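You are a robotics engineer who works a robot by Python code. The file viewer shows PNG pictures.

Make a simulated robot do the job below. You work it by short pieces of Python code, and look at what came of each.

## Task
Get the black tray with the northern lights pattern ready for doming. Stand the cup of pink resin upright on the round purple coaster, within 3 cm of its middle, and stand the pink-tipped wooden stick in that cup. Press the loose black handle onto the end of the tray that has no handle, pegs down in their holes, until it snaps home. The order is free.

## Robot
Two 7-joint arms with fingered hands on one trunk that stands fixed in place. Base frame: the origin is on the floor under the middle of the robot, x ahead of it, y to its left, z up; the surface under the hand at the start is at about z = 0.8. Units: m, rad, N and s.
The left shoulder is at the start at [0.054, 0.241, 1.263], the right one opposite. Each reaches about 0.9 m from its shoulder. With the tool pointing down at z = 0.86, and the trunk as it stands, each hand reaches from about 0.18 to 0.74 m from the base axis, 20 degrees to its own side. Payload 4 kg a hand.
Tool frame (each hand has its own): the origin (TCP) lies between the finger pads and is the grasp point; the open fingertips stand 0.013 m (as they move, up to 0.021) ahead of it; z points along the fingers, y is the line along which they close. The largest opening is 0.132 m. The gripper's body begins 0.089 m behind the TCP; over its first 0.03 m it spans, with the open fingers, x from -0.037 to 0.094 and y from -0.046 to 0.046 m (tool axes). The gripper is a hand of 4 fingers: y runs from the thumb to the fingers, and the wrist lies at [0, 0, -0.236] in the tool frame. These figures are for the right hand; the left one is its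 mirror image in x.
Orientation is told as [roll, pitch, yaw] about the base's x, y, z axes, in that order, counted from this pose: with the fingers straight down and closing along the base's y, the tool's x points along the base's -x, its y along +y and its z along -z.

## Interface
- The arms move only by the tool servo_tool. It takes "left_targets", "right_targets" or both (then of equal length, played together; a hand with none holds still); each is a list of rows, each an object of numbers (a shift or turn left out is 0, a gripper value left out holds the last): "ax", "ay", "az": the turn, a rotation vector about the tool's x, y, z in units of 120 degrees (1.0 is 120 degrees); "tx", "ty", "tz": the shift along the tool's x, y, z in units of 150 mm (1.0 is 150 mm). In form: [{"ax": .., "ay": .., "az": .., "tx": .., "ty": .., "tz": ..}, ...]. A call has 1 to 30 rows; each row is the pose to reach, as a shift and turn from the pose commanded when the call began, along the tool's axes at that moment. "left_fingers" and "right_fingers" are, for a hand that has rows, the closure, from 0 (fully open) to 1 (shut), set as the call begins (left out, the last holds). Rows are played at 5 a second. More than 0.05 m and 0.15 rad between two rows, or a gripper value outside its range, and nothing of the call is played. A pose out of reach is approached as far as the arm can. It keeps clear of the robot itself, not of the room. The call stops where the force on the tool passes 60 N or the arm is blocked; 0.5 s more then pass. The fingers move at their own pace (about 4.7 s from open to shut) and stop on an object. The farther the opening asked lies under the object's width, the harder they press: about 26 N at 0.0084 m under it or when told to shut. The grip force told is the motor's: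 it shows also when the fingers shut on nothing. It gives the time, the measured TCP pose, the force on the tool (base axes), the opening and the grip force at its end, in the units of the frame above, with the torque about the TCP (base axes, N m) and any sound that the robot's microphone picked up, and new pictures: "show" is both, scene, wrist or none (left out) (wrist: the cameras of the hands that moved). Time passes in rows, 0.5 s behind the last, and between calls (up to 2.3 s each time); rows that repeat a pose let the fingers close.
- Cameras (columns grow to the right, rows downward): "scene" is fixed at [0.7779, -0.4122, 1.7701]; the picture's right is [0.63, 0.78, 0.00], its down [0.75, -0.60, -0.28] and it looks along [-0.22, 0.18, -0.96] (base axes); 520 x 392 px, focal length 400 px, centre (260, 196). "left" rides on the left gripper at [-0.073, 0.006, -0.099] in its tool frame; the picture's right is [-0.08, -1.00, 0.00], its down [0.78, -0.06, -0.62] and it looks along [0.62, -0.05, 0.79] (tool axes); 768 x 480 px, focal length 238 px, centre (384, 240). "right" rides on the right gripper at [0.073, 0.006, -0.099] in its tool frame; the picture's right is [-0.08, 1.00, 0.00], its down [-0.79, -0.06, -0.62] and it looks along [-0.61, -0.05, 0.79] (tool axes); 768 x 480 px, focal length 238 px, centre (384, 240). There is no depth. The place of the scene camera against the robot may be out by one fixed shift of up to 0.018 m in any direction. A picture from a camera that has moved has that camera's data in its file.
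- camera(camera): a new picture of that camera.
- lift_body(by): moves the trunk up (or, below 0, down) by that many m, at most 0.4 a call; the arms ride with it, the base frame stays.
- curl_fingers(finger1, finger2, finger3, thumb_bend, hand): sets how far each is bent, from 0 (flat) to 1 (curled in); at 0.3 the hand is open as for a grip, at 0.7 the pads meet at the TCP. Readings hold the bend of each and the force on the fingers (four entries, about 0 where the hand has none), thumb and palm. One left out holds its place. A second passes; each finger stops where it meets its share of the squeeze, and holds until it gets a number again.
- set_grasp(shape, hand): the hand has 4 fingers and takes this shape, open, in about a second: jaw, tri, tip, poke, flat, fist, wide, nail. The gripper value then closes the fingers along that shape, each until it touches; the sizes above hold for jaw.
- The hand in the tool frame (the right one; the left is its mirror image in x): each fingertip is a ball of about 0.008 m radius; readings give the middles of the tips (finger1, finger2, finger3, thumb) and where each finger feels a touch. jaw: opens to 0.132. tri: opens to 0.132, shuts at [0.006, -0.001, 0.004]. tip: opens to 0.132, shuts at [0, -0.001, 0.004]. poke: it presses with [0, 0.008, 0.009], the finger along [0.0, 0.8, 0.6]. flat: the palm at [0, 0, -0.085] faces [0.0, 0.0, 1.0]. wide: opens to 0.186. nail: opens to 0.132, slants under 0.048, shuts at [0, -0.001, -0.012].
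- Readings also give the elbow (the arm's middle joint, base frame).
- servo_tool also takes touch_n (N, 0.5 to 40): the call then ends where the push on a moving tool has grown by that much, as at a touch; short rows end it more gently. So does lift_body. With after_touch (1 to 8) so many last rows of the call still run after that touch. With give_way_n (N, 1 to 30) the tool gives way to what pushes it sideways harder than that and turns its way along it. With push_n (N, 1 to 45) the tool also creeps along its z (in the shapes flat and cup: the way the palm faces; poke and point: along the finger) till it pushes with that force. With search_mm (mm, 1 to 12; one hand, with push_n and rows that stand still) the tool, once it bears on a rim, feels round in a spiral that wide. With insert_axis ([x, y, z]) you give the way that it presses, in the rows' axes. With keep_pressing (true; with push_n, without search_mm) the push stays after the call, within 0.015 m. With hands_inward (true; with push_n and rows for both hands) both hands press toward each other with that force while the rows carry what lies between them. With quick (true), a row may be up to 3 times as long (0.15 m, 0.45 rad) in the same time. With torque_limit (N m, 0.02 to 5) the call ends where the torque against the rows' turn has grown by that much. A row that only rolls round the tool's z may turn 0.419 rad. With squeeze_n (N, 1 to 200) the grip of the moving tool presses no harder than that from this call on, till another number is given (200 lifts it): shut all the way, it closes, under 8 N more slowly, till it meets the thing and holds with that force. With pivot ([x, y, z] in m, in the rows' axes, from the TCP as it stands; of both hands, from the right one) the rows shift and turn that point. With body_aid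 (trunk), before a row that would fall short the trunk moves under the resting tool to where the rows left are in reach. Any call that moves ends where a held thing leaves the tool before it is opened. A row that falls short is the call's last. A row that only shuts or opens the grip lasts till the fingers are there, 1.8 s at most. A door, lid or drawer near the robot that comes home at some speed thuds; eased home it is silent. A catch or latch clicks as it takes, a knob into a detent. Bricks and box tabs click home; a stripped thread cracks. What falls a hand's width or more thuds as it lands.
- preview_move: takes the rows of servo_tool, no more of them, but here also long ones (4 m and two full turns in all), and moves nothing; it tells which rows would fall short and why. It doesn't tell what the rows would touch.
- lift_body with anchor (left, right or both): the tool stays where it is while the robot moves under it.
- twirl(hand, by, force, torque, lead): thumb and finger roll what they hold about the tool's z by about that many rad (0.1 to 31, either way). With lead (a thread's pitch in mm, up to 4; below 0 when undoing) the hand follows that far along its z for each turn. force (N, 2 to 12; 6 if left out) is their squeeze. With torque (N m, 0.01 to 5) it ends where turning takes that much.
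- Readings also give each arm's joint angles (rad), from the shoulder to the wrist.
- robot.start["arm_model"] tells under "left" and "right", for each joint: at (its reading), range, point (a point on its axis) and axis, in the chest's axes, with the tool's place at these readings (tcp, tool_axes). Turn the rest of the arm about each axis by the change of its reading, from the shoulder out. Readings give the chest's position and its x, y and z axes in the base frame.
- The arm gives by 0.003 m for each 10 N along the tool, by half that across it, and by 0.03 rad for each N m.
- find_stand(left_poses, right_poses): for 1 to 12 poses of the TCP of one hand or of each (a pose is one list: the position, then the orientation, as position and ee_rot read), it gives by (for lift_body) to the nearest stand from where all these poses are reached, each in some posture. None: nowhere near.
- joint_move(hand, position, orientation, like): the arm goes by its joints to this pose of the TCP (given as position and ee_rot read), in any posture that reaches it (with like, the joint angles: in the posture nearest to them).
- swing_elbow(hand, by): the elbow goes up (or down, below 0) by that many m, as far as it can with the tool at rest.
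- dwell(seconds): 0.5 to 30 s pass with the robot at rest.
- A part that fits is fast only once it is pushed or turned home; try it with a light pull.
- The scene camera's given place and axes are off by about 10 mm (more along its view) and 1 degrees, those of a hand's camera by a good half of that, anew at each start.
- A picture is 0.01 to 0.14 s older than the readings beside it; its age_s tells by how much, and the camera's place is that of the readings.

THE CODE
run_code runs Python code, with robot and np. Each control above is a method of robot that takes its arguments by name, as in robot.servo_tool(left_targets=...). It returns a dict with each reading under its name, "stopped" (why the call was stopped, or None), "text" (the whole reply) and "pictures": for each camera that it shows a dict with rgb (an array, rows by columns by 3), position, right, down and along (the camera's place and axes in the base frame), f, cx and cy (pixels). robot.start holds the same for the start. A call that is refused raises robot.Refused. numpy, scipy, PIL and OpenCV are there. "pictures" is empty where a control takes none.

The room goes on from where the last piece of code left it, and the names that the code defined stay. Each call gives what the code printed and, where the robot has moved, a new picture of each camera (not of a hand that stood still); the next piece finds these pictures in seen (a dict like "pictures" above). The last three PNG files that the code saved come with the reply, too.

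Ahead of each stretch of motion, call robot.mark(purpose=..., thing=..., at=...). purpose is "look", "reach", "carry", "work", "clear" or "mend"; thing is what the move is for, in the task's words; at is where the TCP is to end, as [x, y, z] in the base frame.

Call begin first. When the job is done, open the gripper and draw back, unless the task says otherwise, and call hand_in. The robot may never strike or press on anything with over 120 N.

Request:
begin()

```text
The code runs in /workdir/runs/start0.
clock: 0.0
left_position: [0.4898, 0.0, 1.0784]
left_ee_rot: [0.0, -0.001, 0.002]
left_contact_force: [0.7, 1.0, -0.4]
left_moment: [0.03, -0.01, 0.03]
left_gripper_width: 0.1317
left_grip_force: 0.2
left_shape: jaw
left_bend: [0.3, 0.3, 0.3, 0.3]
left_finger forces: [0.1, 0.1, 0.0, 0.0, 0.0, 0.1]
left_fingertips: [[-0.0227, 0.0742, 0.0053], [0.0001, 0.0732, 0.0051], [0.0233, 0.074, 0.0053], [-0.0001, -0.0756, 0.0038]]
left_joint angles: [2.079, 0.173, 1.091, 1.614, 2.075, 1.208, -0.344]
left_elbow: [0.3604, 0.2743, 1.4138]
right_position: [0.3351, -0.4105, 1.0938]
right_ee_rot: [0.0, 0.0, -0.001]
right_contact_force: [-0.1, 0.1, -1.5]
right_moment: [0.0, 0.01, -0.01]
right_gripper_width: 0.132
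right_grip_force: 0.0
right_shape: jaw
right_bend: [0.3, 0.3, 0.3, 0.3]
right_finger forces: [0.0, 0.0, 0.1, 0.0, 0.0, 0.1]
right_fingertips: [[0.0229, 0.0735, 0.0053], [-0.0005, 0.0739, 0.0053], [-0.0226, 0.0743, 0.0048], [0.0007, -0.0746, 0.0045]]
right_joint angles: [2.532, -0.279, -0.867, 2.264, -2.243, 0.853, 0.188]
right_elbow: [0.268, -0.1688, 1.5237]
trunk travel left (down, up): [-0.274, 0.077]
chest position: [0.0324, 0.0002, 1.2637]
chest axes: [[0.9999, 0.0002, -0.0137], [-0.0002, 1.0, 0.0], [0.0137, 0.0, 0.9999]]
at 0 s; pictures: scene, right, left
```

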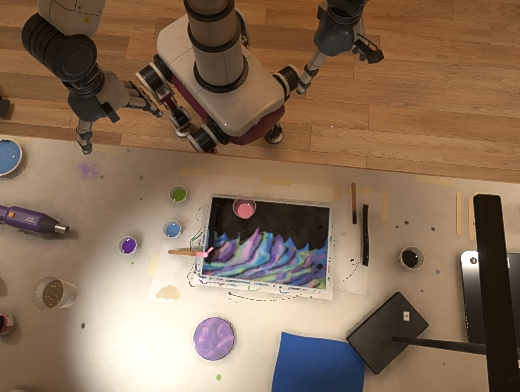

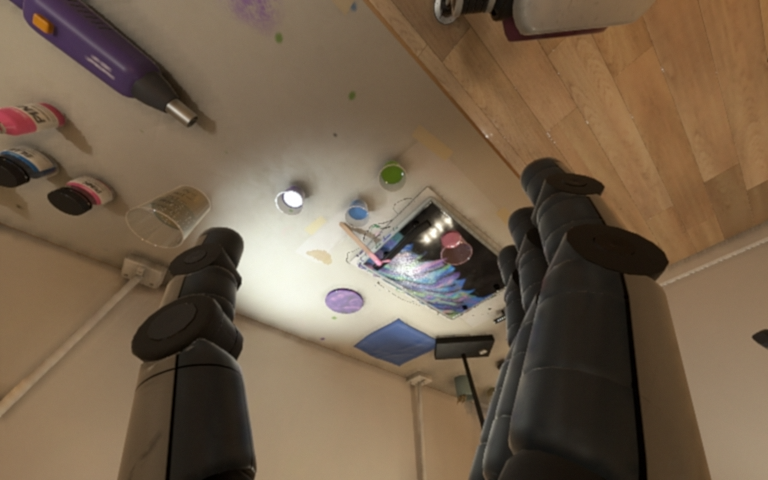

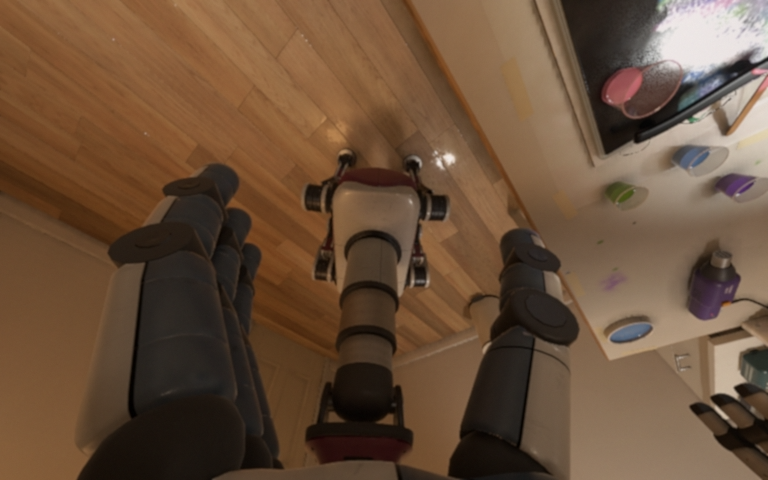

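```python
import numpy as np, cv2
from PIL import Image
S=robot.start
print(S.keys())
for k,p in S['pictures'].items():
    print(k,{a:(np.round(b,4).tolist() if a!='rgb' else b.shape) for a,b in p.items()})
print(S['arm_model'])
def crop(p,box,s,name):
    im=Image.fromarray(p['rgb']).crop(box)
    im=im.resize((im.width*s,im.height*s),Image.BICUBIC); im.save(name)
P=S['pictures']
crop(P['scene'],(140,160,440,380),4,'a.png')
crop(P['right'],(310,150,530,350),5,'b.png')
crop(P['left'],(548,0,768,220),4,'c.png')
```

```text
dict_keys(['stopped', 'text', 'clock', 'left_position', 'left_ee_rot', 'left_contact_force', 'left_moment', 'left_gripper_width', 'left_grip_force', 'left_shape', 'left_bend', 'left_finger forces', 'left_fingertips', 'left_joint angles', 'left_elbow', 'right_position', 'right_ee_rot', 'right_contact_force', 'right_moment', 'right_gripper_width', 'right_grip_force', 'right_shape', 'right_bend', 'right_finger forces', 'right_fingertips', 'right_joint angles', 'right_elbow', 'trunk travel left (down, up)', 'chest position', 'chest axes', 'pictures', 'arm_model'])
scene {'position': [0.7779, -0.4122, 1.7701], 'right': [0.6272, 0.7789, 0.0], 'down': [0.7477, -0.6021, -0.2802], 'along': [-0.2182, 0.1757, -0.96], 'f': 399.7, 'cx': 260.0, 'cy': 196.0, 'age_s': 0.049, 'rgb': (392, 520, 3)}
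right {'position': [0.2618, -0.4062, 1.1922], 'right': [0.076, 0.9971, 0.0006], 'down': [0.7859, -0.0603, 0.6154], 'along': [0.6137, -0.0462, -0.7882], 'f': 238.2, 'cx': 384.0, 'cy': 240.0, 'age_s': 0.036, 'rgb': (480, 768, 3)}
left {'position': [0.5621, 0.0058, 1.1764], 'right': [0.0786, -0.9969, -0.0007], 'down': [-0.7852, -0.0623, 0.6161], 'along': [-0.6142, -0.0478, -0.7877], 'f': 238.2, 'cx': 384.0, 'cy': 240.0, 'age_s': 0.036, 'rgb': (480, 768, 3)}
{'left': {'at': [2.07869, 0.17349, 1.09031, 1.61373, 2.07485, 1.20864, -0.34383], 'range': [[-1.15192, 2.96706], [-0.40143, 2.56563], [-2.56563, 2.56563], [0.03491, 2.51327], [-2.86234, 2.86234], [-2.00713, 2.00713], [-3.00197, 3.00197]], 'point': [[0.02, 0.1702, 0.0], [0.02, 0.2412, 0.0], [0.1086, 0.2589, 0.0493], [0.3263, 0.2738, 0.1544], [0.3855, 0.1887, 0.1331], [0.4547, -0.0009, 0.0577], [0.4555, -0.0009, 0.0027]], 'axis': [[0.0, -1.0, 0.0], [-0.4863, 0.0, 0.8738], [-0.8607, -0.1726, -0.479], [0.3615, 0.4552, -0.8137], [-0.3213, 0.8801, 0.3496], [0.941, 0.3381, 0.0137], [-0.0146, 0.0, 0.9999]], 'slides': [False, False, False, False, False, False, False], 'tcp': [0.4582, -0.0009, -0.1786], 'tool_axes': [[-0.9999, -0.0011, -0.0146], [-0.0011, 1.0, 0.0], [0.0146, 0.0, -0.9999]]}, 'right': {'at': [2.53282, -0.27943, -0.86691, 2.26352, -2.24327, 0.85294, 0.18902], 'range': [[-1.15192, 2.96706], [-0.40143, 2.56563], [-2.56563, 2.56563], [0.03491, 2.51327], [-2.86234, 2.86234], [-2.00713, 2.00713], [-3.00197, 3.00197]], 'point': [[0.02, -0.1702, 0.0], [0.02, -0.2412, 0.0], [0.0766, -0.2128, 0.0812], [0.2285, -0.1688, 0.2646], [0.2692, -0.2516, 0.2127], [0.3015, -0.411, 0.0715], [0.3022, -0.411, 0.0165]], 'axis': [[0.0, -1.0, 0.0], [0.8203, 0.0, -0.5719], [0.5497, 0.2758, 0.7885], [0.5232, 0.6222, -0.5824], [0.1499, -0.7399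, -0.6557], [0.9822, 0.1875, 0.013], [0.0132, -0.0001, -0.9999]], 'slides': [False, False, False, False, False, False, False], 'tcp': [0.3046, -0.4111, -0.1649], 'tool_axes': [[-0.9999, 0.0005, -0.0132], [0.0005, 1.0, -0.0001], [0.0132, -0.0001, -0.9999]]}}
at 0 s; pictures: a.png, b.png, c.png
```

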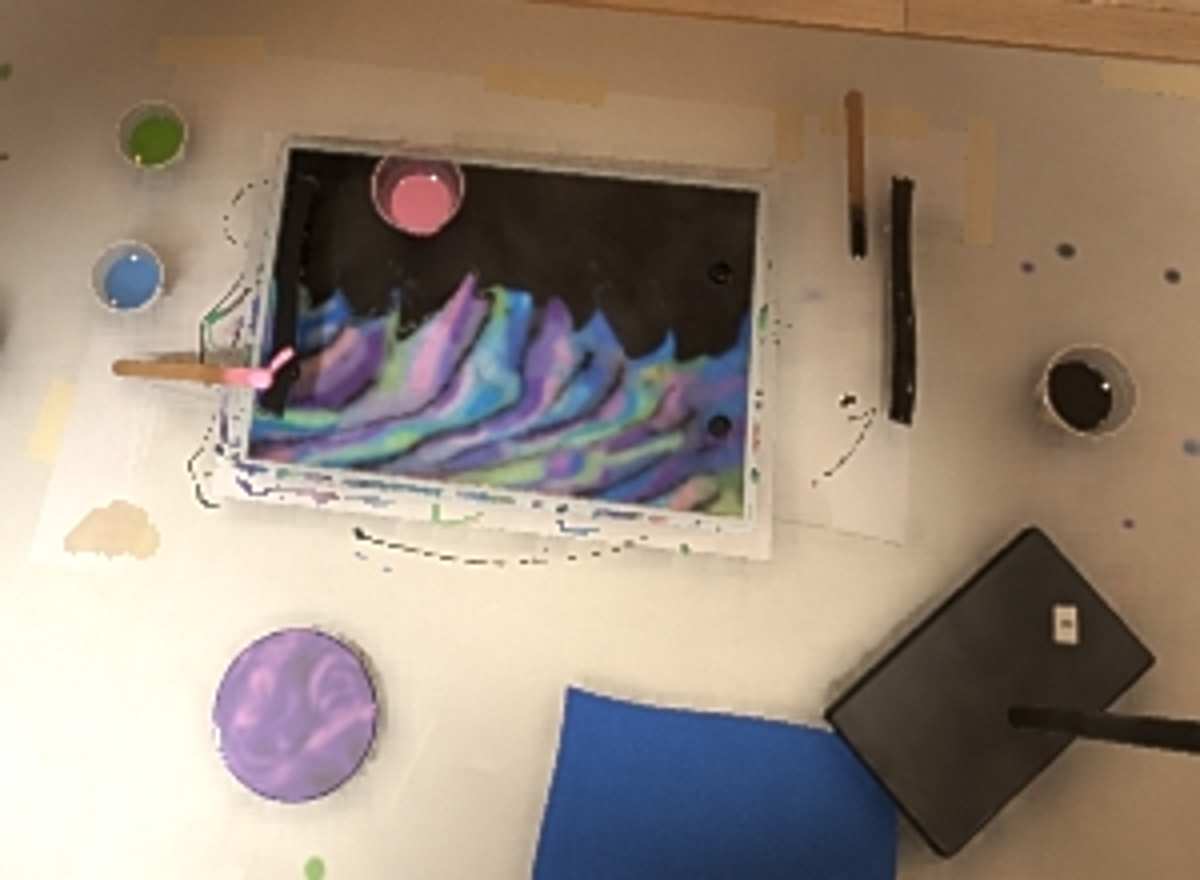

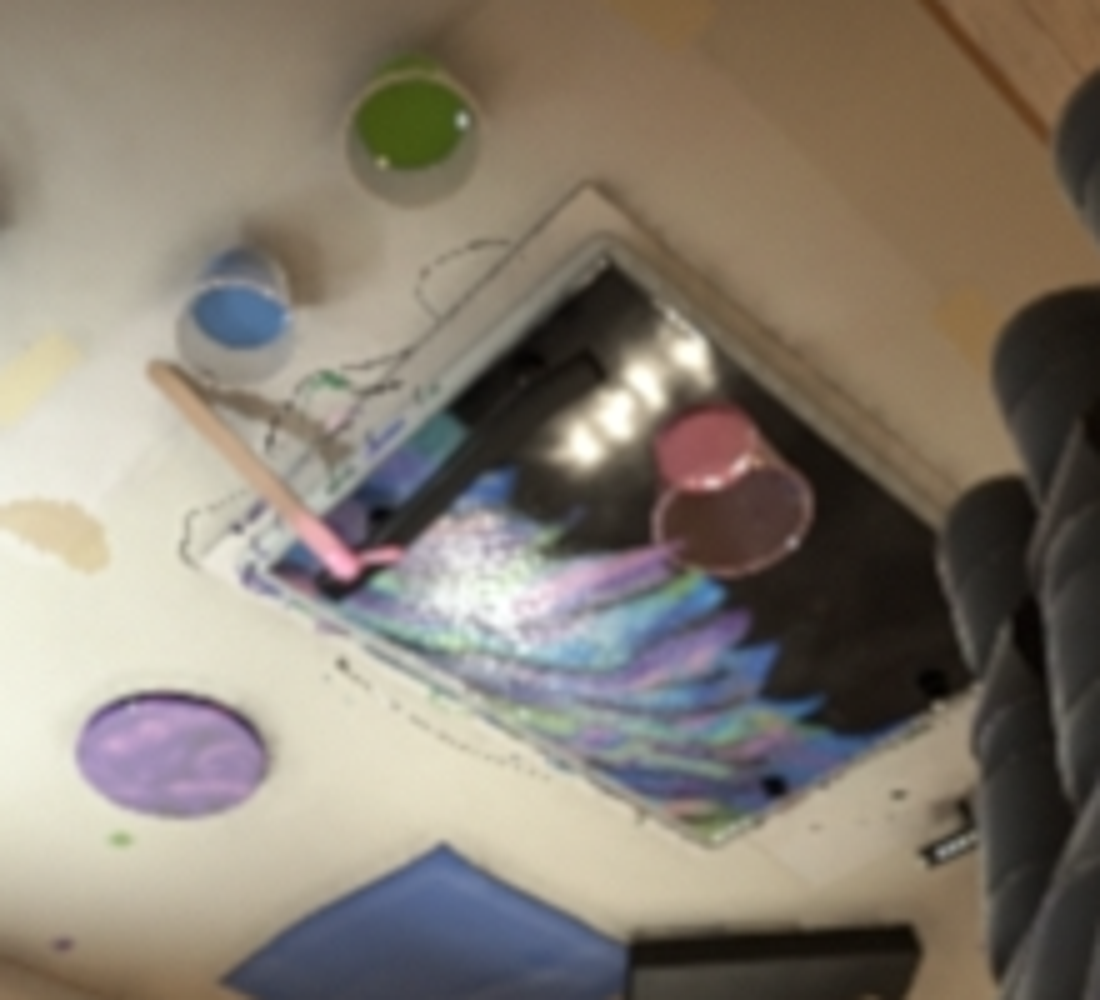

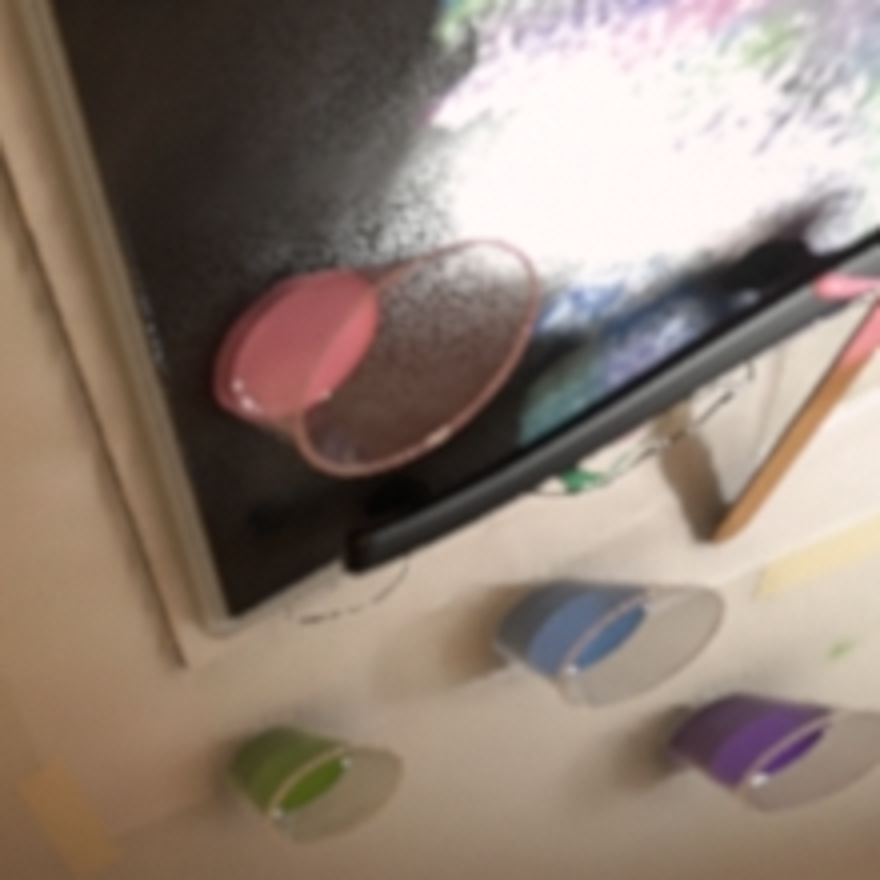

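```python
def ray(p,u,v):
    d=np.array(p['along'])+(u-p['cx'])/p['f']*np.array(p['right'])+(v-p['cy'])/p['f']*np.array(p['down'])
    return np.array(p['position']),d/np.linalg.norm(d)
def onz(p,u,v,z):
    o,d=ray(p,u,v); return o+d*(z-o[2])/d[2]
def proj(p,X):
    X=np.array(X,float); d=X-np.array(p['position']); z=d@np.array(p['along'])
    return np.stack([p['cx']+p['f']*(d@np.array(p['right']))/z,p['cy']+p['f']*(d@np.array(p['down']))/z],-1)
def tri(*obs):
    A=np.zeros((3,3));b=np.zeros(3);rs=[]
    for p,u,v in obs:
        o,d=ray(p,u,v);M=np.eye(3)-np.outer(d,d);A+=M;b+=M@o;rs.append((o,M))
    X=np.linalg.solve(A,b)
    return np.round(X,4),[round(float(np.linalg.norm(M@(X-o))),4) for o,M in rs]
sc=lambda x,y:(P['scene'],140+x/4,160+y/4)
rc=lambda x,y:(P['right'],310+x/5,150+y/5)
lc=lambda x,y:(P['left'],548+x/4,0+y/4)
pts={'tray c0':[sc(290,148),rc(610,258),lc(232,618)],
'tray c1':[sc(248,457),rc(268,570)],
'tray c2':[sc(745,517),rc(712,842)],
'cup rim':[sc(418,190),rc(733,517),lc(418,358)],
'resin':[sc(421,203),rc(708,447),lc(303,342)],
'stick low':[sc(113,367),rc(153,365),lc(718,540)],
'stick tip':[sc(270,379),rc(352,577)],
'coaster':[sc(296,715),rc(172,757)],
'green rim':[sc(152,134),rc(413,138),lc(338,792)],
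'blue rim':[sc(128,275),rc(236,332),lc(643,645)],
'hole0':[sc(720,272),rc(932,684)],
'hole1':[sc(718,426),rc(776,786)],
'hdl end0':[sc(305,178),rc(595,362),lc(355,552)],
'hdl end1':[sc(270,412),rc(330,590)],
}
for k,o in pts.items():
    print(k,tri(*o), 'RL',tri(*o[1:]) if len(o)>2 else '', 'scene z.8',np.round(onz(*o[0],0.8),4))
def gam(p,box,s,name,g=0.5):
    a=(255*(p['rgb']/255.)**g).astype(np.uint8)
    im=Image.fromarray(a).crop(box); im=im.resize((im.width*s,im.height*s),Image.BICUBIC); im.save(name)
# average a few scene pictures
ims=[robot.camera(camera='scene')['pictures']['scene']['rgb'].astype(float) for i in range(8)]
SC=dict(P['scene']);SC['rgb']=np.mean(ims,0).astype(np.uint8)
print(np.std(ims,0).mean())
gam(SC,(300,170,400,300),9,'a.png',0.55)
gam(SC,(160,180,270,290),9,'b.png',0.6)
crop(SC,(0,0,520,392),2,'c.png')
```

```text
tray c0 (array([ 0.478 , -0.3338,  0.8126]), [0.0101, 0.0022, 0.0091]) RL (array([ 0.4716, -0.3356,  0.8176]), [0.0024, 0.0024]) scene z.8 [ 0.4842 -0.3298  0.8   ]
tray c1 (array([ 0.623 , -0.4714,  0.8104]), [0.0071, 0.0071]) RL  scene z.8 [ 0.6222 -0.465   0.8   ]
tray c2 (array([ 0.8342, -0.2624,  0.8176]), [0.0028, 0.0028]) RL  scene z.8 [ 0.8349 -0.2567  0.8   ]
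cup rim (array([ 0.562 , -0.2938,  0.8609]), [0.0084, 0.0006, 0.0082]) RL (array([ 0.5555, -0.2952,  0.8651]), [0.0017, 0.0017]) scene z.8 [ 0.5564 -0.2838  0.8   ]
resin (array([ 0.5612, -0.2933,  0.8204]), [0.0081, 0.0015, 0.0073]) RL (array([ 0.5555, -0.2952,  0.8241]), [0.0014, 0.0014]) scene z.8 [ 0.5642 -0.2875  0.8   ]
stick low (array([ 0.517 , -0.5041,  0.8026]), [0.0131, 0.0067, 0.0094]) RL (array([ 0.5102, -0.5076,  0.8063]), [0.0036, 0.0036]) scene z.8 [ 0.5275 -0.4967  0.8   ]
stick tip (array([ 0.6005, -0.4327,  0.841 ]), [0.0064, 0.0064]) RL  scene z.8 [ 0.5931 -0.4268  0.8   ]
coaster (array([ 0.7552, -0.5376,  0.8058]), [0.0081, 0.0081]) RL  scene z.8 [ 0.7565 -0.5302  0.8   ]
green rim (array([ 0.4213, -0.3993,  0.8323]), [0.0134, 0.006, 0.0097]) RL (array([ 0.414 , -0.4032,  0.8369]), [0.0016, 0.0016]) scene z.8 [ 0.422  -0.3923  0.8   ]
blue rim (array([ 0.486 , -0.4634,  0.8357]), [0.0137, 0.0073, 0.0089]) RL (array([ 0.4791, -0.4684,  0.8388]), [0.0021, 0.0021]) scene z.8 [ 0.4867 -0.4567  0.8   ]
hole0 (array([ 0.7154, -0.1742,  0.8159]), [0.0006, 0.0006]) RL  scene z.8 [ 0.7145 -0.1708  0.8   ]
hole1 (array([ 0.7846, -0.2379,  0.8193]), [0.0004, 0.0004]) RL  scene z.8 [ 0.7847 -0.234   0.8   ]
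hdl end0 (array([ 0.507 , -0.3406,  0.8348]), [0.009, 0.0027, 0.0081]) RL (array([ 0.5012, -0.3429,  0.8385]), [0.0024, 0.0024]) scene z.8 [ 0.5058 -0.3342  0.8   ]
hdl end1 (array([ 0.6144, -0.4437,  0.8336]), [0.0059, 0.0059]) RL  scene z.8 [ 0.6091 -0.4387  0.8   ]
0.7257644272871124
at 0 s; pictures: a.png, b.png, c.png
```

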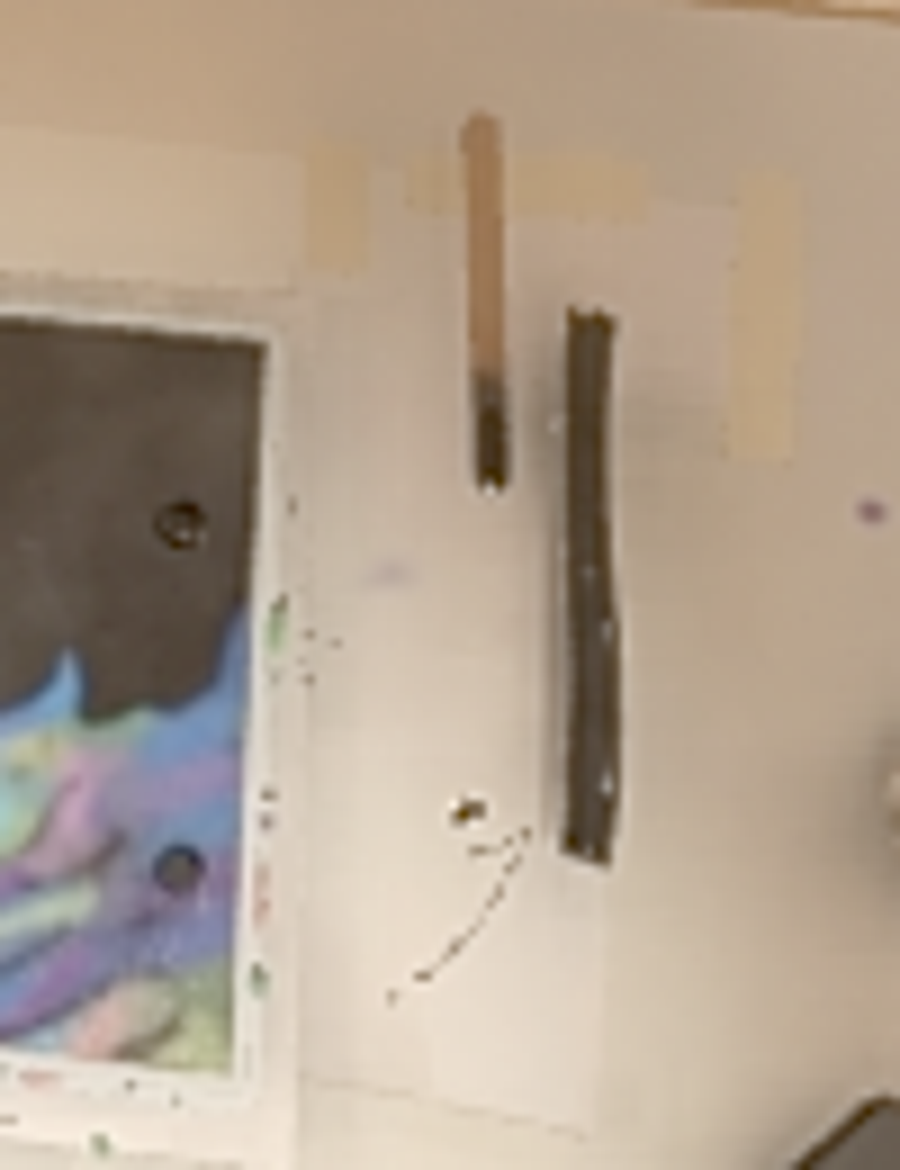

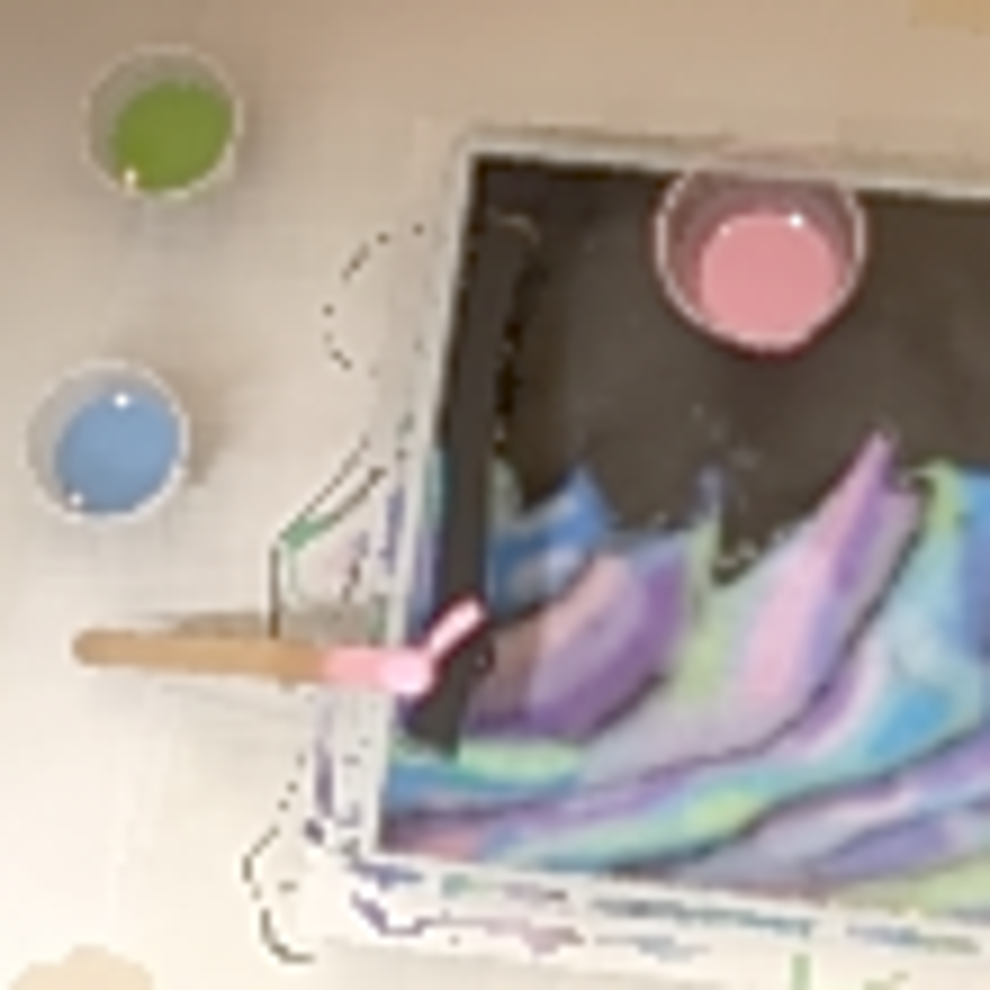

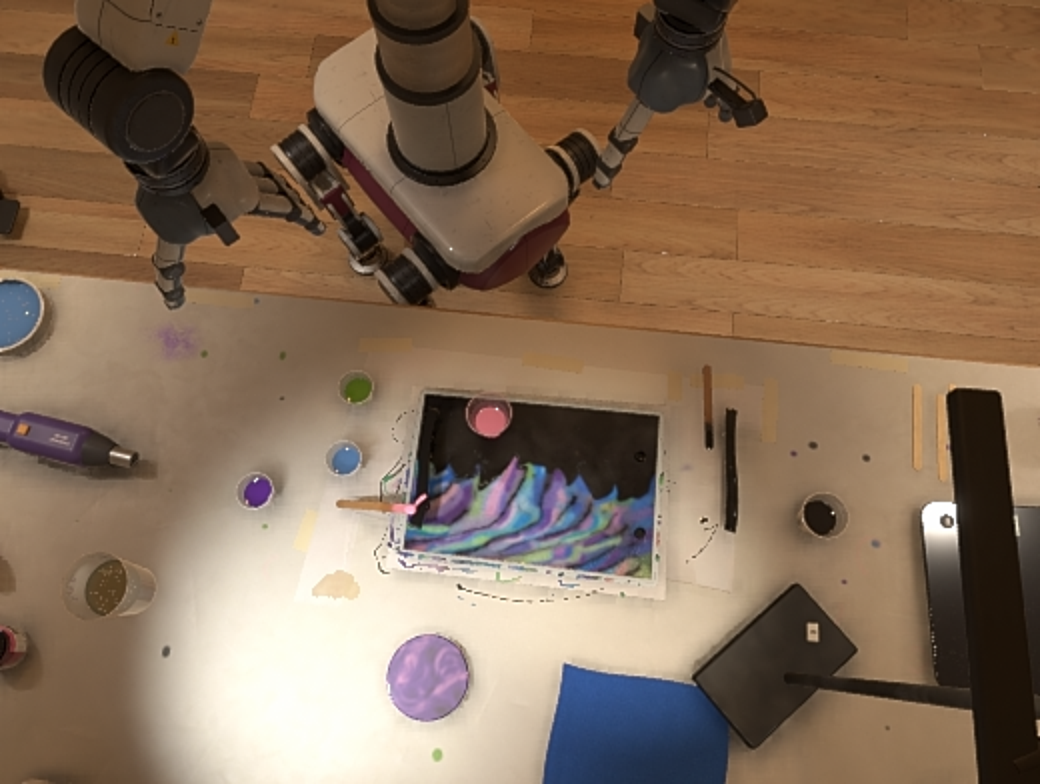

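```python
from scipy.spatial.transform import Rotation as Rot, Slerp
R0=np.diag([-1.,1,-1])
def rpy2R(r): return Rot.from_euler('xyz',r).as_matrix()@R0
def R2rpy(R): return Rot.from_matrix(R@R0).as_euler('xyz')
def mkR(yaw,tilt=0,tdir=0):
    # yaw: deg about z; then fingers tilted by tilt deg toward the horizontal direction tdir deg
    a=np.radians(tdir); ax=np.array([np.sin(a),-np.cos(a),0])
    return Rot.from_rotvec(ax*np.radians(tilt)).as_matrix()@Rot.from_euler('z',np.radians(yaw)).as_matrix()@R0
print(mkR(0,30,0)[:,2])
for z in (0.81,0.83): print(onz(SC,300+591/9,170+312/9,z),onz(SC,300+586/9,170+858/9,z))
print('black stick',onz(SC,300+481/9,170+113/9,.8),onz(SC,300+492/9,170+490/9,.8))
print('lamp',onz(SC,488,196,1.22),onz(SC,395,339,.82))
def fs(hand,p,R):
    try:
        r=robot.find_stand(**{hand+'_poses':[list(map(float,p))+list(map(float,R2rpy(R)))]})
        return r['text']
    except robot.Refused as e: return 'REF '+str(e)
for t in (0,15,30,45):
    print(t,'handle R tilt along bar',fs('right',[0.79,-0.11,0.83],mkR(-42,t,-42)))
    print(t,'handle R tilt radial',fs('right',[0.79,-0.11,0.83],mkR(-42,t,10)))
    print(t,'handle L',fs('left',[0.79,-0.11,0.83],mkR(-42,t,-42)))
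    print(t,'holes R',fs('right',[0.75,-0.205,0.84],mkR(-42,t,-42)))
    print(t,'coaster R',fs('right',[0.752,-0.538,0.84],mkR(-23,t,-23)))
```

```text
[ 0.5        0.        -0.8660254]
[ 0.74194579 -0.04592112  0.81      ] [ 0.85066065 -0.14938839  0.81      ]
[ 0.74269476 -0.05355113  0.83      ] [ 0.84914496 -0.15486307  0.83      ]
black stick [ 0.67919435 -0.02638614  0.8       ] [ 0.76162353 -0.09805665  0.8       ]
lamp [ 0.85787785 -0.05692351  1.22      ] [ 1.01191276 -0.21204102  0.82      ]
0 handle R tilt along bar by: None
0 handle R tilt radial by: None
0 handle L by: None
0 holes R by: -0.2
0 coaster R by: None
15 handle R tilt along bar by: -0.2
15 handle R tilt radial by: -0.2
15 handle L by: None
15 holes R by: -0.2
15 coaster R by: -0.2
30 handle R tilt along bar by: -0.2
30 handle R tilt radial by: -0.2
30 handle L by: -0.2
30 holes R by: -0.1
30 coaster R by: -0.2
45 handle R tilt along bar by: None
45 handle R tilt radial by: -0.2
45 handle L by: -0.2
45 holes R by: None
45 coaster R by: -0.2
at 0 s; pictures: scene
```

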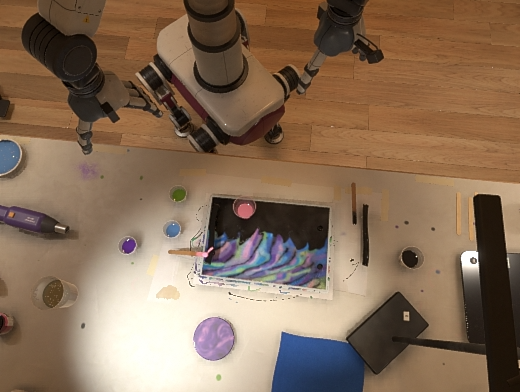

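```python
import time
t0=time.time()
for x in (0.74,0.76,0.78,0.80):
    print(x,fs('right',[x,-0.24,0.83],mkR(0)))
for t in (4,7,10,13):
    print(t,'handle along',fs('right',[0.795,-0.108,0.825],mkR(-42,t,-42)),'radial',fs('right',[0.795,-0.108,0.825],mkR(-42,t,10)),'coaster',fs('right',[0.752,-0.538,0.84],mkR(-23,t,-23)))
print(time.time()-t0)
r=robot.find_stand(right_poses=[[0.75,-0.205,0.84,0,0,-0.73]]);print(r)
print([a for a in dir(robot) if not a.startswith('_')])
```

```text
0.74 by: -0.2
0.76 by: -0.2
0.78 by: -0.2
0.8 by: None
4 handle along by: None radial by: None coaster by: None
7 handle along by: None radial by: -0.2 coaster by: None
10 handle along by: -0.2 radial by: -0.2 coaster by: -0.2
13 handle along by: -0.2 radial by: -0.2 coaster by: -0.2
2.11723256111145
{'stopped': None, 'text': 'by: -0.2', 'by': -0.2, 'pictures': {}}
['Refused', 'start']
at 0 s; pictures: scene
```

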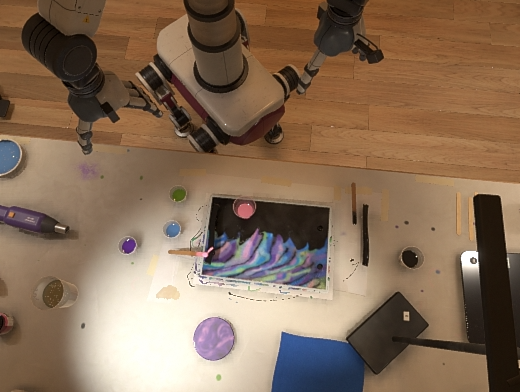

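```python
from scipy.interpolate import PchipInterpolator
last=dict(S)
def pose(h='right'): return np.array(last[h+'_position'],float),rpy2R(last[h+'_ee_rot'])
def torows(poses,h='right'):
    p0,Q=pose(h);rows=[]
    for p,R in poses:
        t=Q.T@(np.array(p)-p0)/0.15; a=Rot.from_matrix(Q.T@R).as_rotvec()/np.radians(120)
        rows.append(dict(ax=float(a[0]),ay=float(a[1]),az=float(a[2]),tx=float(t[0]),ty=float(t[1]),tz=float(t[2])))
    return rows
def path(wps,h='right',dv=0.035,dw=0.11,nmin=3,smooth=0.06):
    p0,Q=pose(h); ps=[p0]+[np.array(w[0],float) for w in wps]; Rs=[Q]+[w[1] for w in wps]
    L=[0]
    for i in range(1,len(ps)):
        L.append(L[-1]+max(np.linalg.norm(ps[i]-ps[i-1])/dv,Rot.from_matrix(Rs[i-1].T@Rs[i]).magnitude()/dw,1e-3))
    L=np.array(L); n=max(nmin,int(np.ceil(L[-1]+2)))
    v=np.minimum(1,np.minimum((np.arange(n)+.7)/2.5,(n-np.arange(n)-.3)/2.5)); s=np.cumsum(v)/v.sum()*L[-1]; s=np.clip(s,0,L[-1])
    f=PchipInterpolator(L,np.array(ps)); sl=Slerp(L,Rot.from_matrix(np.array(Rs)))
    return [(f(x),sl(x).as_matrix()) for x in s]
def brief(r,h='right'):
    print('stopped:',r.get('stopped'),'clock',r.get('clock'))
    for k in ('position','ee_rot','contact_force','moment','gripper_width','grip_force','bend','finger forces','fingertips','joint angles','elbow'):
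        print(' ',k,r.get(h+'_'+k))
    for k in r:
        if k not in S and not k.startswith('left_' if h=='right' else 'right_'): print('  +',k,r[k])
def upd(r,h='right'):
    last.update(r); brief(r,h); return r
def play(poses,h='right',fingers=None,**kw):
    a={h+'_targets':torows(poses,h)}
    if fingers is not None: a[h+'_fingers']=fingers
    return upd(robot.servo_tool(**a,**kw),h)
def prev(poses,h='right'):
    print(len(poses),'rows:',robot.preview_move(**{h+'_targets':torows(poses,h)})['text'])
V={}
def snap(name,cam='right',n=6):
    ps=[robot.camera(camera=cam)['pictures'][cam] for i in range(n)]
    p=dict(ps[-1]); p['rgb']=np.mean([q['rgb'].astype(float) for q in ps],0).round().astype(np.uint8)
    if cam!='scene': p['tcp'],p['R']=pose(cam); p['tips']=last[cam+'_fingertips']
    V[name]=p; return p
snap('r0');snap('l0','left')
Rc=mkR(5,18,5)
pp=path([([0.535,-0.297,1.15],Rc)])
prev(pp)
robot.mark(purpose='reach',thing='cup of pink resin',at=[0.535,-0.297,0.92])
r=play(pp)
snap('r1')
crop(V['r1'],(200,20,560,260),4,'a.png')
```

```text
9 rows: every row is in reach
right fingertips at the last pose, as now bent (base frame): [[0.509, -0.226, 1.138], [0.531, -0.224, 1.145], [0.553, -0.222, 1.152], [0.544, -0.372, 1.146]]
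stopped: None clock 2.2
  position [0.5374, -0.2966, 1.1502]
  ee_rot [-0.001, -0.305, 0.088]
  contact_force [0.4, -0.6, 0.5]
  moment [0.02, -0.01, 0.01]
  gripper_width 0.132
  grip_force 0.0
  bend [0.3, 0.3, 0.3, 0.3]
  finger forces [0.0, 0.1, 0.0, 0.1, 0.1, 0.0]
  fingertips [[0.0229, 0.0735, 0.0053], [-0.0005, 0.0739, 0.0053], [-0.0226, 0.0743, 0.0048], [0.0007, -0.0746, 0.0045]]
  joint angles [2.663, -0.276, -0.426, 1.911, -2.3, 0.719, 0.658]
  elbow [0.2353, -0.1623, 1.5399]
  + right joints allow a turn about the tool's z of [0.0, -4.014]
at 2 s; pictures: scene, right, a.png
```

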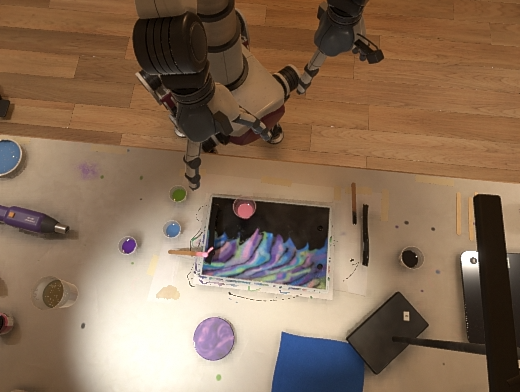

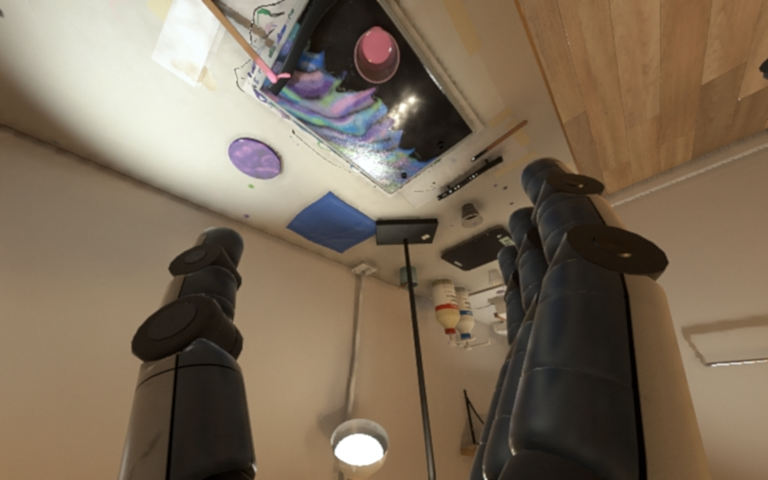

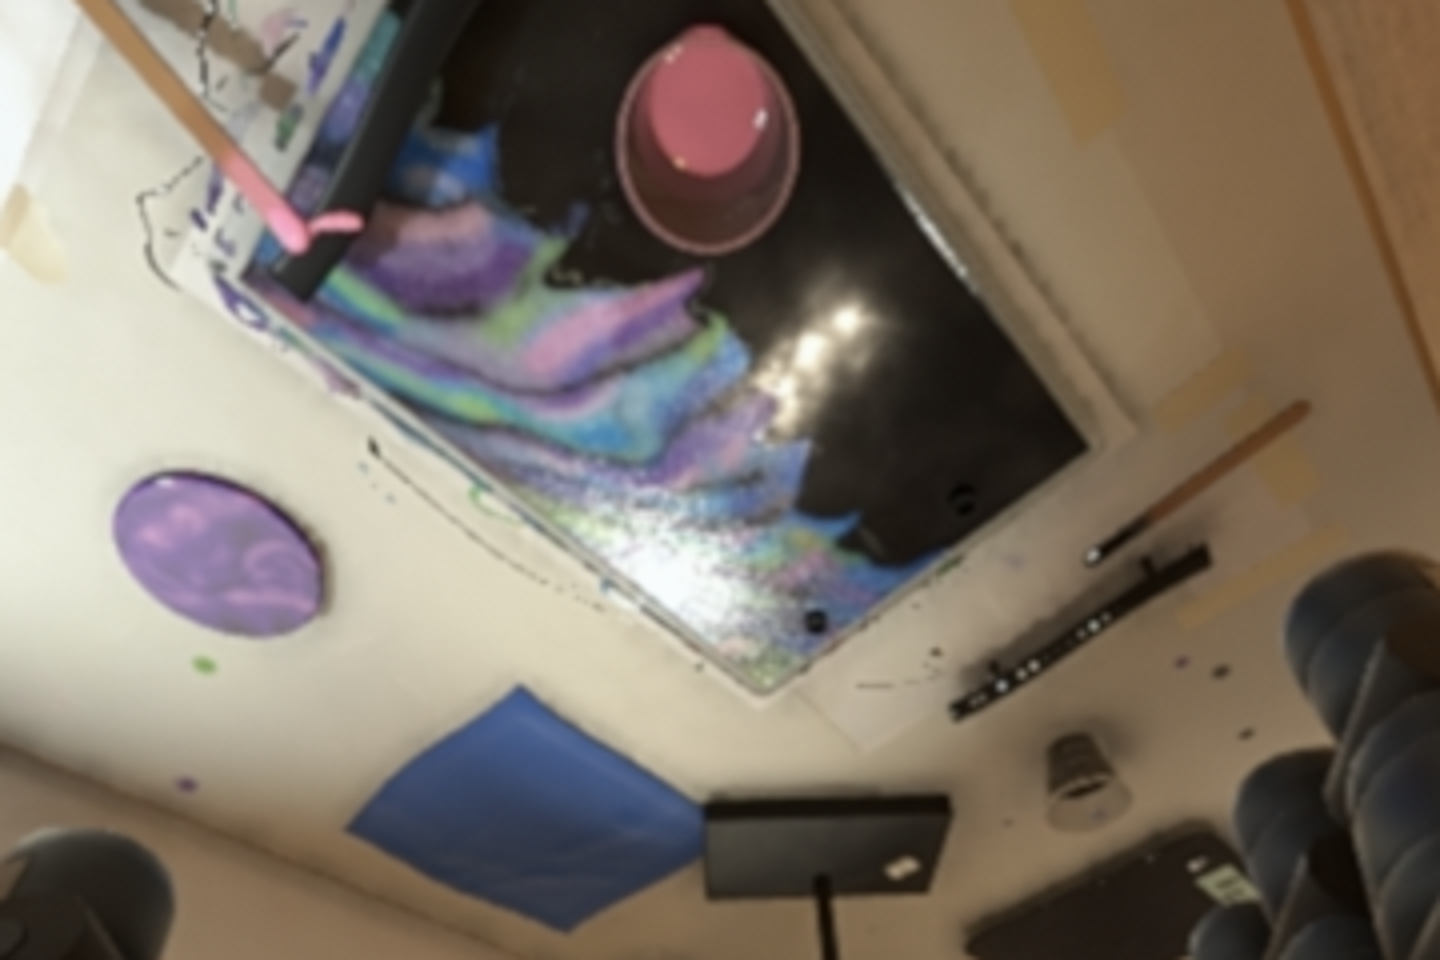

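```python
r=robot.camera(camera='right');print(r['text']);print({k:np.round(v,4).tolist() for k,v in V['r1'].items() if k!='rgb'})
robot.mark(purpose='reach',thing='cup of pink resin',at=[0.535,-0.297,0.905])
r=upd(robot.lift_body(by=-0.245))
print(r['text'])
snap('r2');snap('l2','left')
crop(V['r2'],(200,100,560,340),4,'a.png')
```

```text
taken
{'position': [0.4362, -0.2997, 1.2222], 'right': [-0.014, 0.9997, 0.0204], 'down': [0.5653, -0.0089, 0.8249], 'along': [0.8248, 0.0231, -0.5649], 'f': 238.2, 'cx': 384.0, 'cy': 240.0, 'age_s': 0.03, 'tcp': [0.5374, -0.2966, 1.1502], 'R': [[-0.9502, -0.0876, 0.2992], [-0.0838, 0.9962, 0.0254], [-0.3003, -0.001, -0.9538]], 'tips': [[0.0229, 0.0735, 0.0053], [-0.0005, 0.0739, 0.0053], [-0.0226, 0.0743, 0.0048], [0.0007, -0.0746, 0.0045]]}
stopped: the force on the tool passed its limit at 75 N (the readings are from after the stop); the commanded pose is now the measured one clock 5.3
  position [0.5562, -0.2959, 0.8268]
  ee_rot [0.012, -0.024, 0.082]
  contact_force [-1.3, -0.7, 1.5]
  moment [-0.14, 0.04, -0.02]
  gripper_width 0.1321
  grip_force 0.0
  bend [0.3, 0.3, 0.3, 0.29]
  finger forces [0.0, 0.0, 0.5, 0.0, 1.4, 0.0]
  fingertips [[0.0229, 0.0735, 0.0053], [-0.0005, 0.0739, 0.0053], [-0.0226, 0.0743, 0.0048], [-0.0002, -0.0774, 0.0022]]
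  joint angles [2.857, -0.297, -0.419, 2.035, -2.264, 0.681, 0.593]
  elbow [0.3889, -0.1513, 1.2943]
  + right_touch [None, None, [-0.0244, 0.073, 0.0121], [-0.0002, -0.0786, 0.0102]]
  + stops so far 1, the hardest at 75 N
  + the right hand was carried 0.02 m aside 
clock: 5.3
left_position: [0.4917, -0.0001, 0.8674]
left_ee_rot: [0.0, 0.03, 0.003]
left_contact_force: [0.7, 1.0, 0.0]
left_moment: [-0.02, 0.06, 0.03]
left_gripper_width: 0.1318
left_grip_force: 0.1
left_shape: jaw
left_bend: [0.3, 0.3, 0.3, 0.3]
left_finger forces: [0.0, 0.0, 0.1, 0.0, 0.0, 0.1]
left_fingertips: [[-0.0227, 0.0742, 0.0053], [0.0001, 0.0732, 0.0051], [0.0233, 0.074, 0.0053], [-0.0001, -0.0756, 0.0038]]
left_joint angles: [2.431, 0.262, 1.251, 1.948, 1.941, 1.25, -0.019]
left_elbow: [0.4624, 0.3016, 1.1973]
right_position: [0.5562, -0.2959, 0.8268]
right_ee_rot: [0.012, -0.024, 0.082]
right_contact_force: [-1.3, -0.7, 1.5]
right_moment: [-0.14, 0.04, -0.02]
right_gripper_width: 0.1321
right_grip_force: 0.0
right_shape: jaw
right_bend: [0.3, 0.3, 0.3, 0.29]
right_finger forces: [0.0, 0.0, 0.5, 0.0, 1.4, 0.0]
right_fingertips: [[0.0229, 0.0735, 0.0053], [-0.0005, 0.0739, 0.0053], [-0.0226, 0.0743, 0.0048], [-0.0002, -0.0774, 0.0022]]
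right_touch: [-, -, [-0.0244, 0.073, 0.0121], [-0.0002, -0.0786, 0.0102]]
right_joint angles: [2.857, -0.297, -0.419, 2.035, -2.264, 0.681, 0.593]
right_elbow: [0.3889, -0.1513, 1.2943]
trunk travel left (down, up): [-0.08, 0.271]
chest position: [0.1388, 0.0019, 1.0706]
chest axes: [[0.9121, -0.0005, -0.4101], [-0.0001, 1.0, -0.0015], [0.4101, 0.0014, 0.9121]]
stops so far: 1, the hardest at 75 N
stopped: the force on the tool passed its limit at 75 N (the readings are from after the stop); the commanded pose is now the measured one
the right hand was carried 0.02 m aside
at 5 s; hardest force stop 75 N; pictures: scene, right, left, a.png
```

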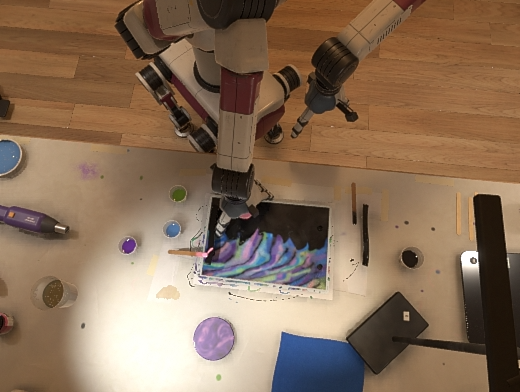

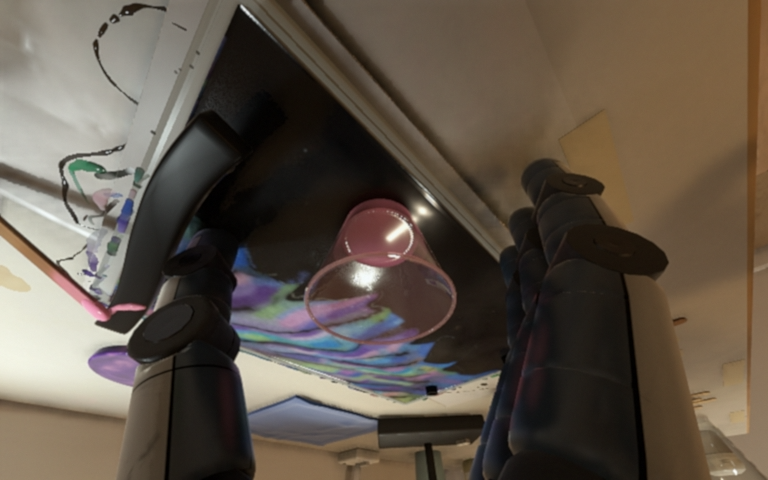

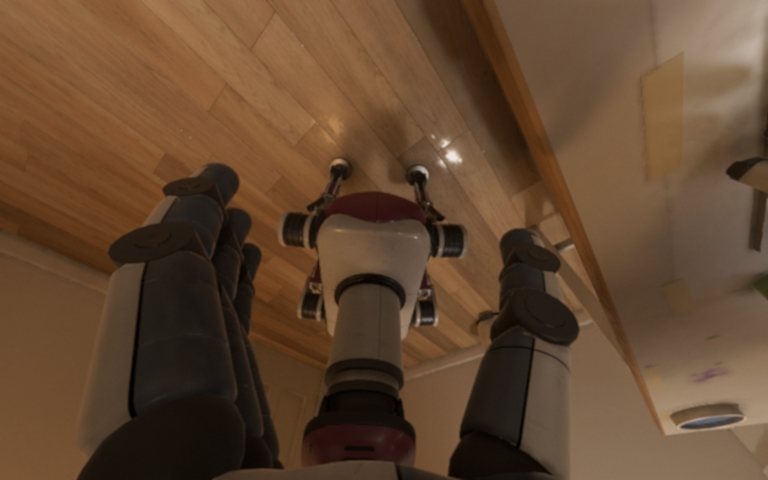

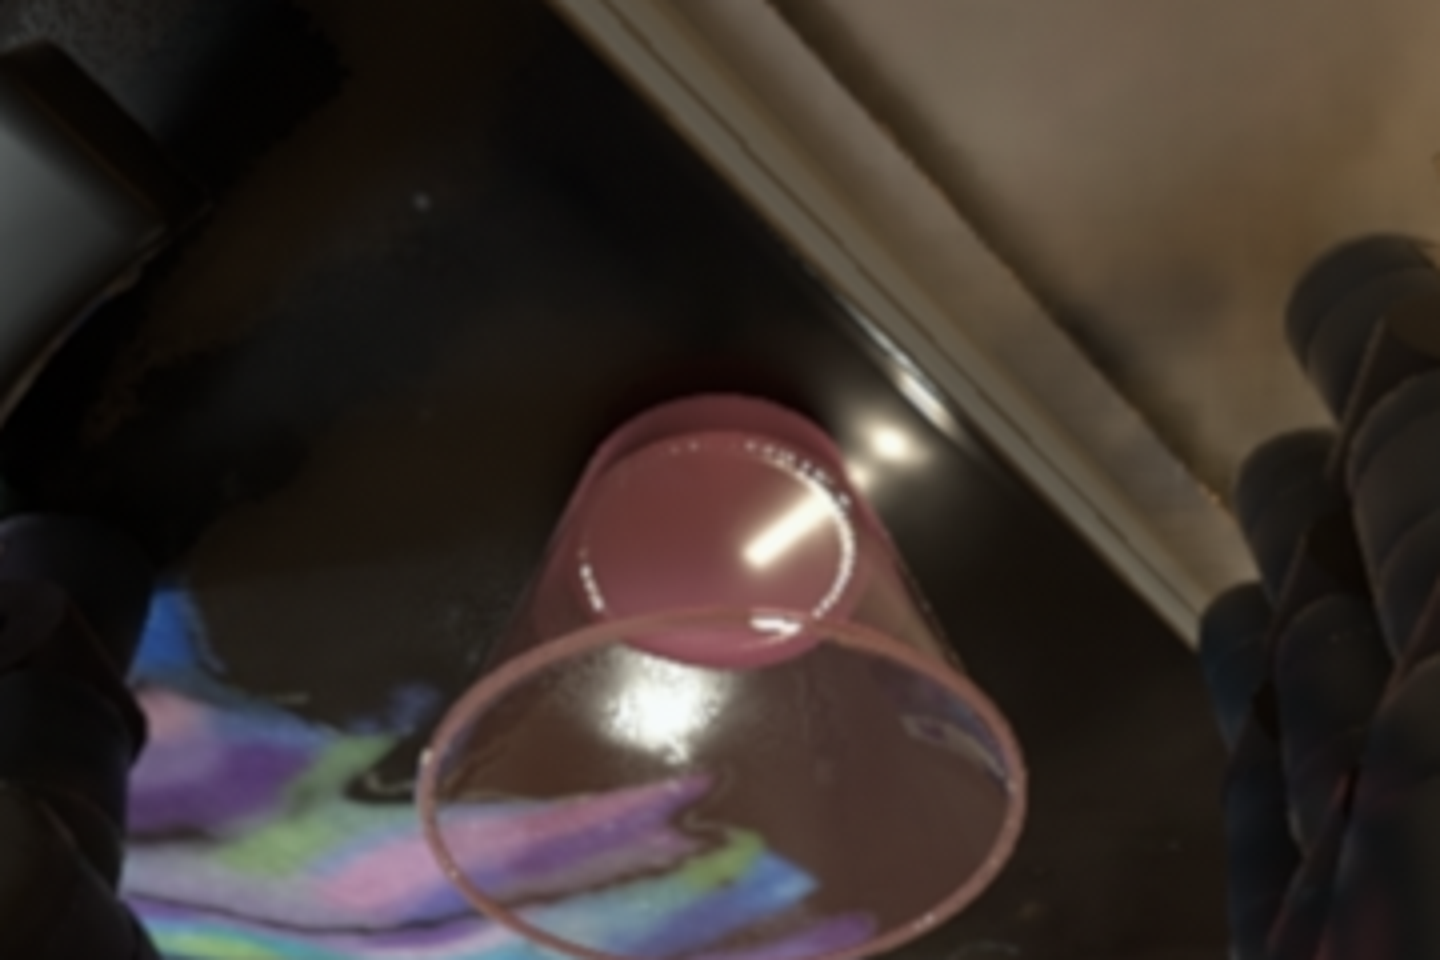

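```python
V['s0']=SC
snap('s1','scene')
d=np.abs(V['s1']['rgb'].astype(int)-SC['rgb'].astype(int)).clip(0,85).astype(np.uint8)*3
a=np.vstack([V['s1']['rgb'][170:310,140:400],d[170:310,140:400]])
Image.fromarray(a).resize((1040,1120),Image.BICUBIC).save('a.png')
gam(V['r2'],(0,0,384,400),3,'b.png',0.55)
gam(V['r2'],(280,180,540,440),4,'c.png',0.7)
print({k:np.round(v,4).tolist() for k,v in V['r2'].items() if k!='rgb'})
```

```text
{'position': [0.4781, -0.3, 0.9243], 'right': [-0.0071, 0.9998, 0.0195], 'down': [0.7685, -0.007, 0.6399], 'along': [0.6399, 0.0195, -0.7683], 'f': 238.2, 'cx': 384.0, 'cy': 240.0, 'age_s': 0.051, 'tcp': [0.5562, -0.2959, 0.8268], 'R': [[-0.9964, -0.0822, 0.0229], [-0.0819, 0.9965, 0.0139], [-0.024, 0.012, -0.9996]], 'tips': [[0.0229, 0.0735, 0.0053], [-0.0005, 0.0739, 0.0053], [-0.0226, 0.0743, 0.0048], [-0.0002, -0.0774, 0.0022]]}
at 5 s; pictures: a.png, b.png, c.png
```

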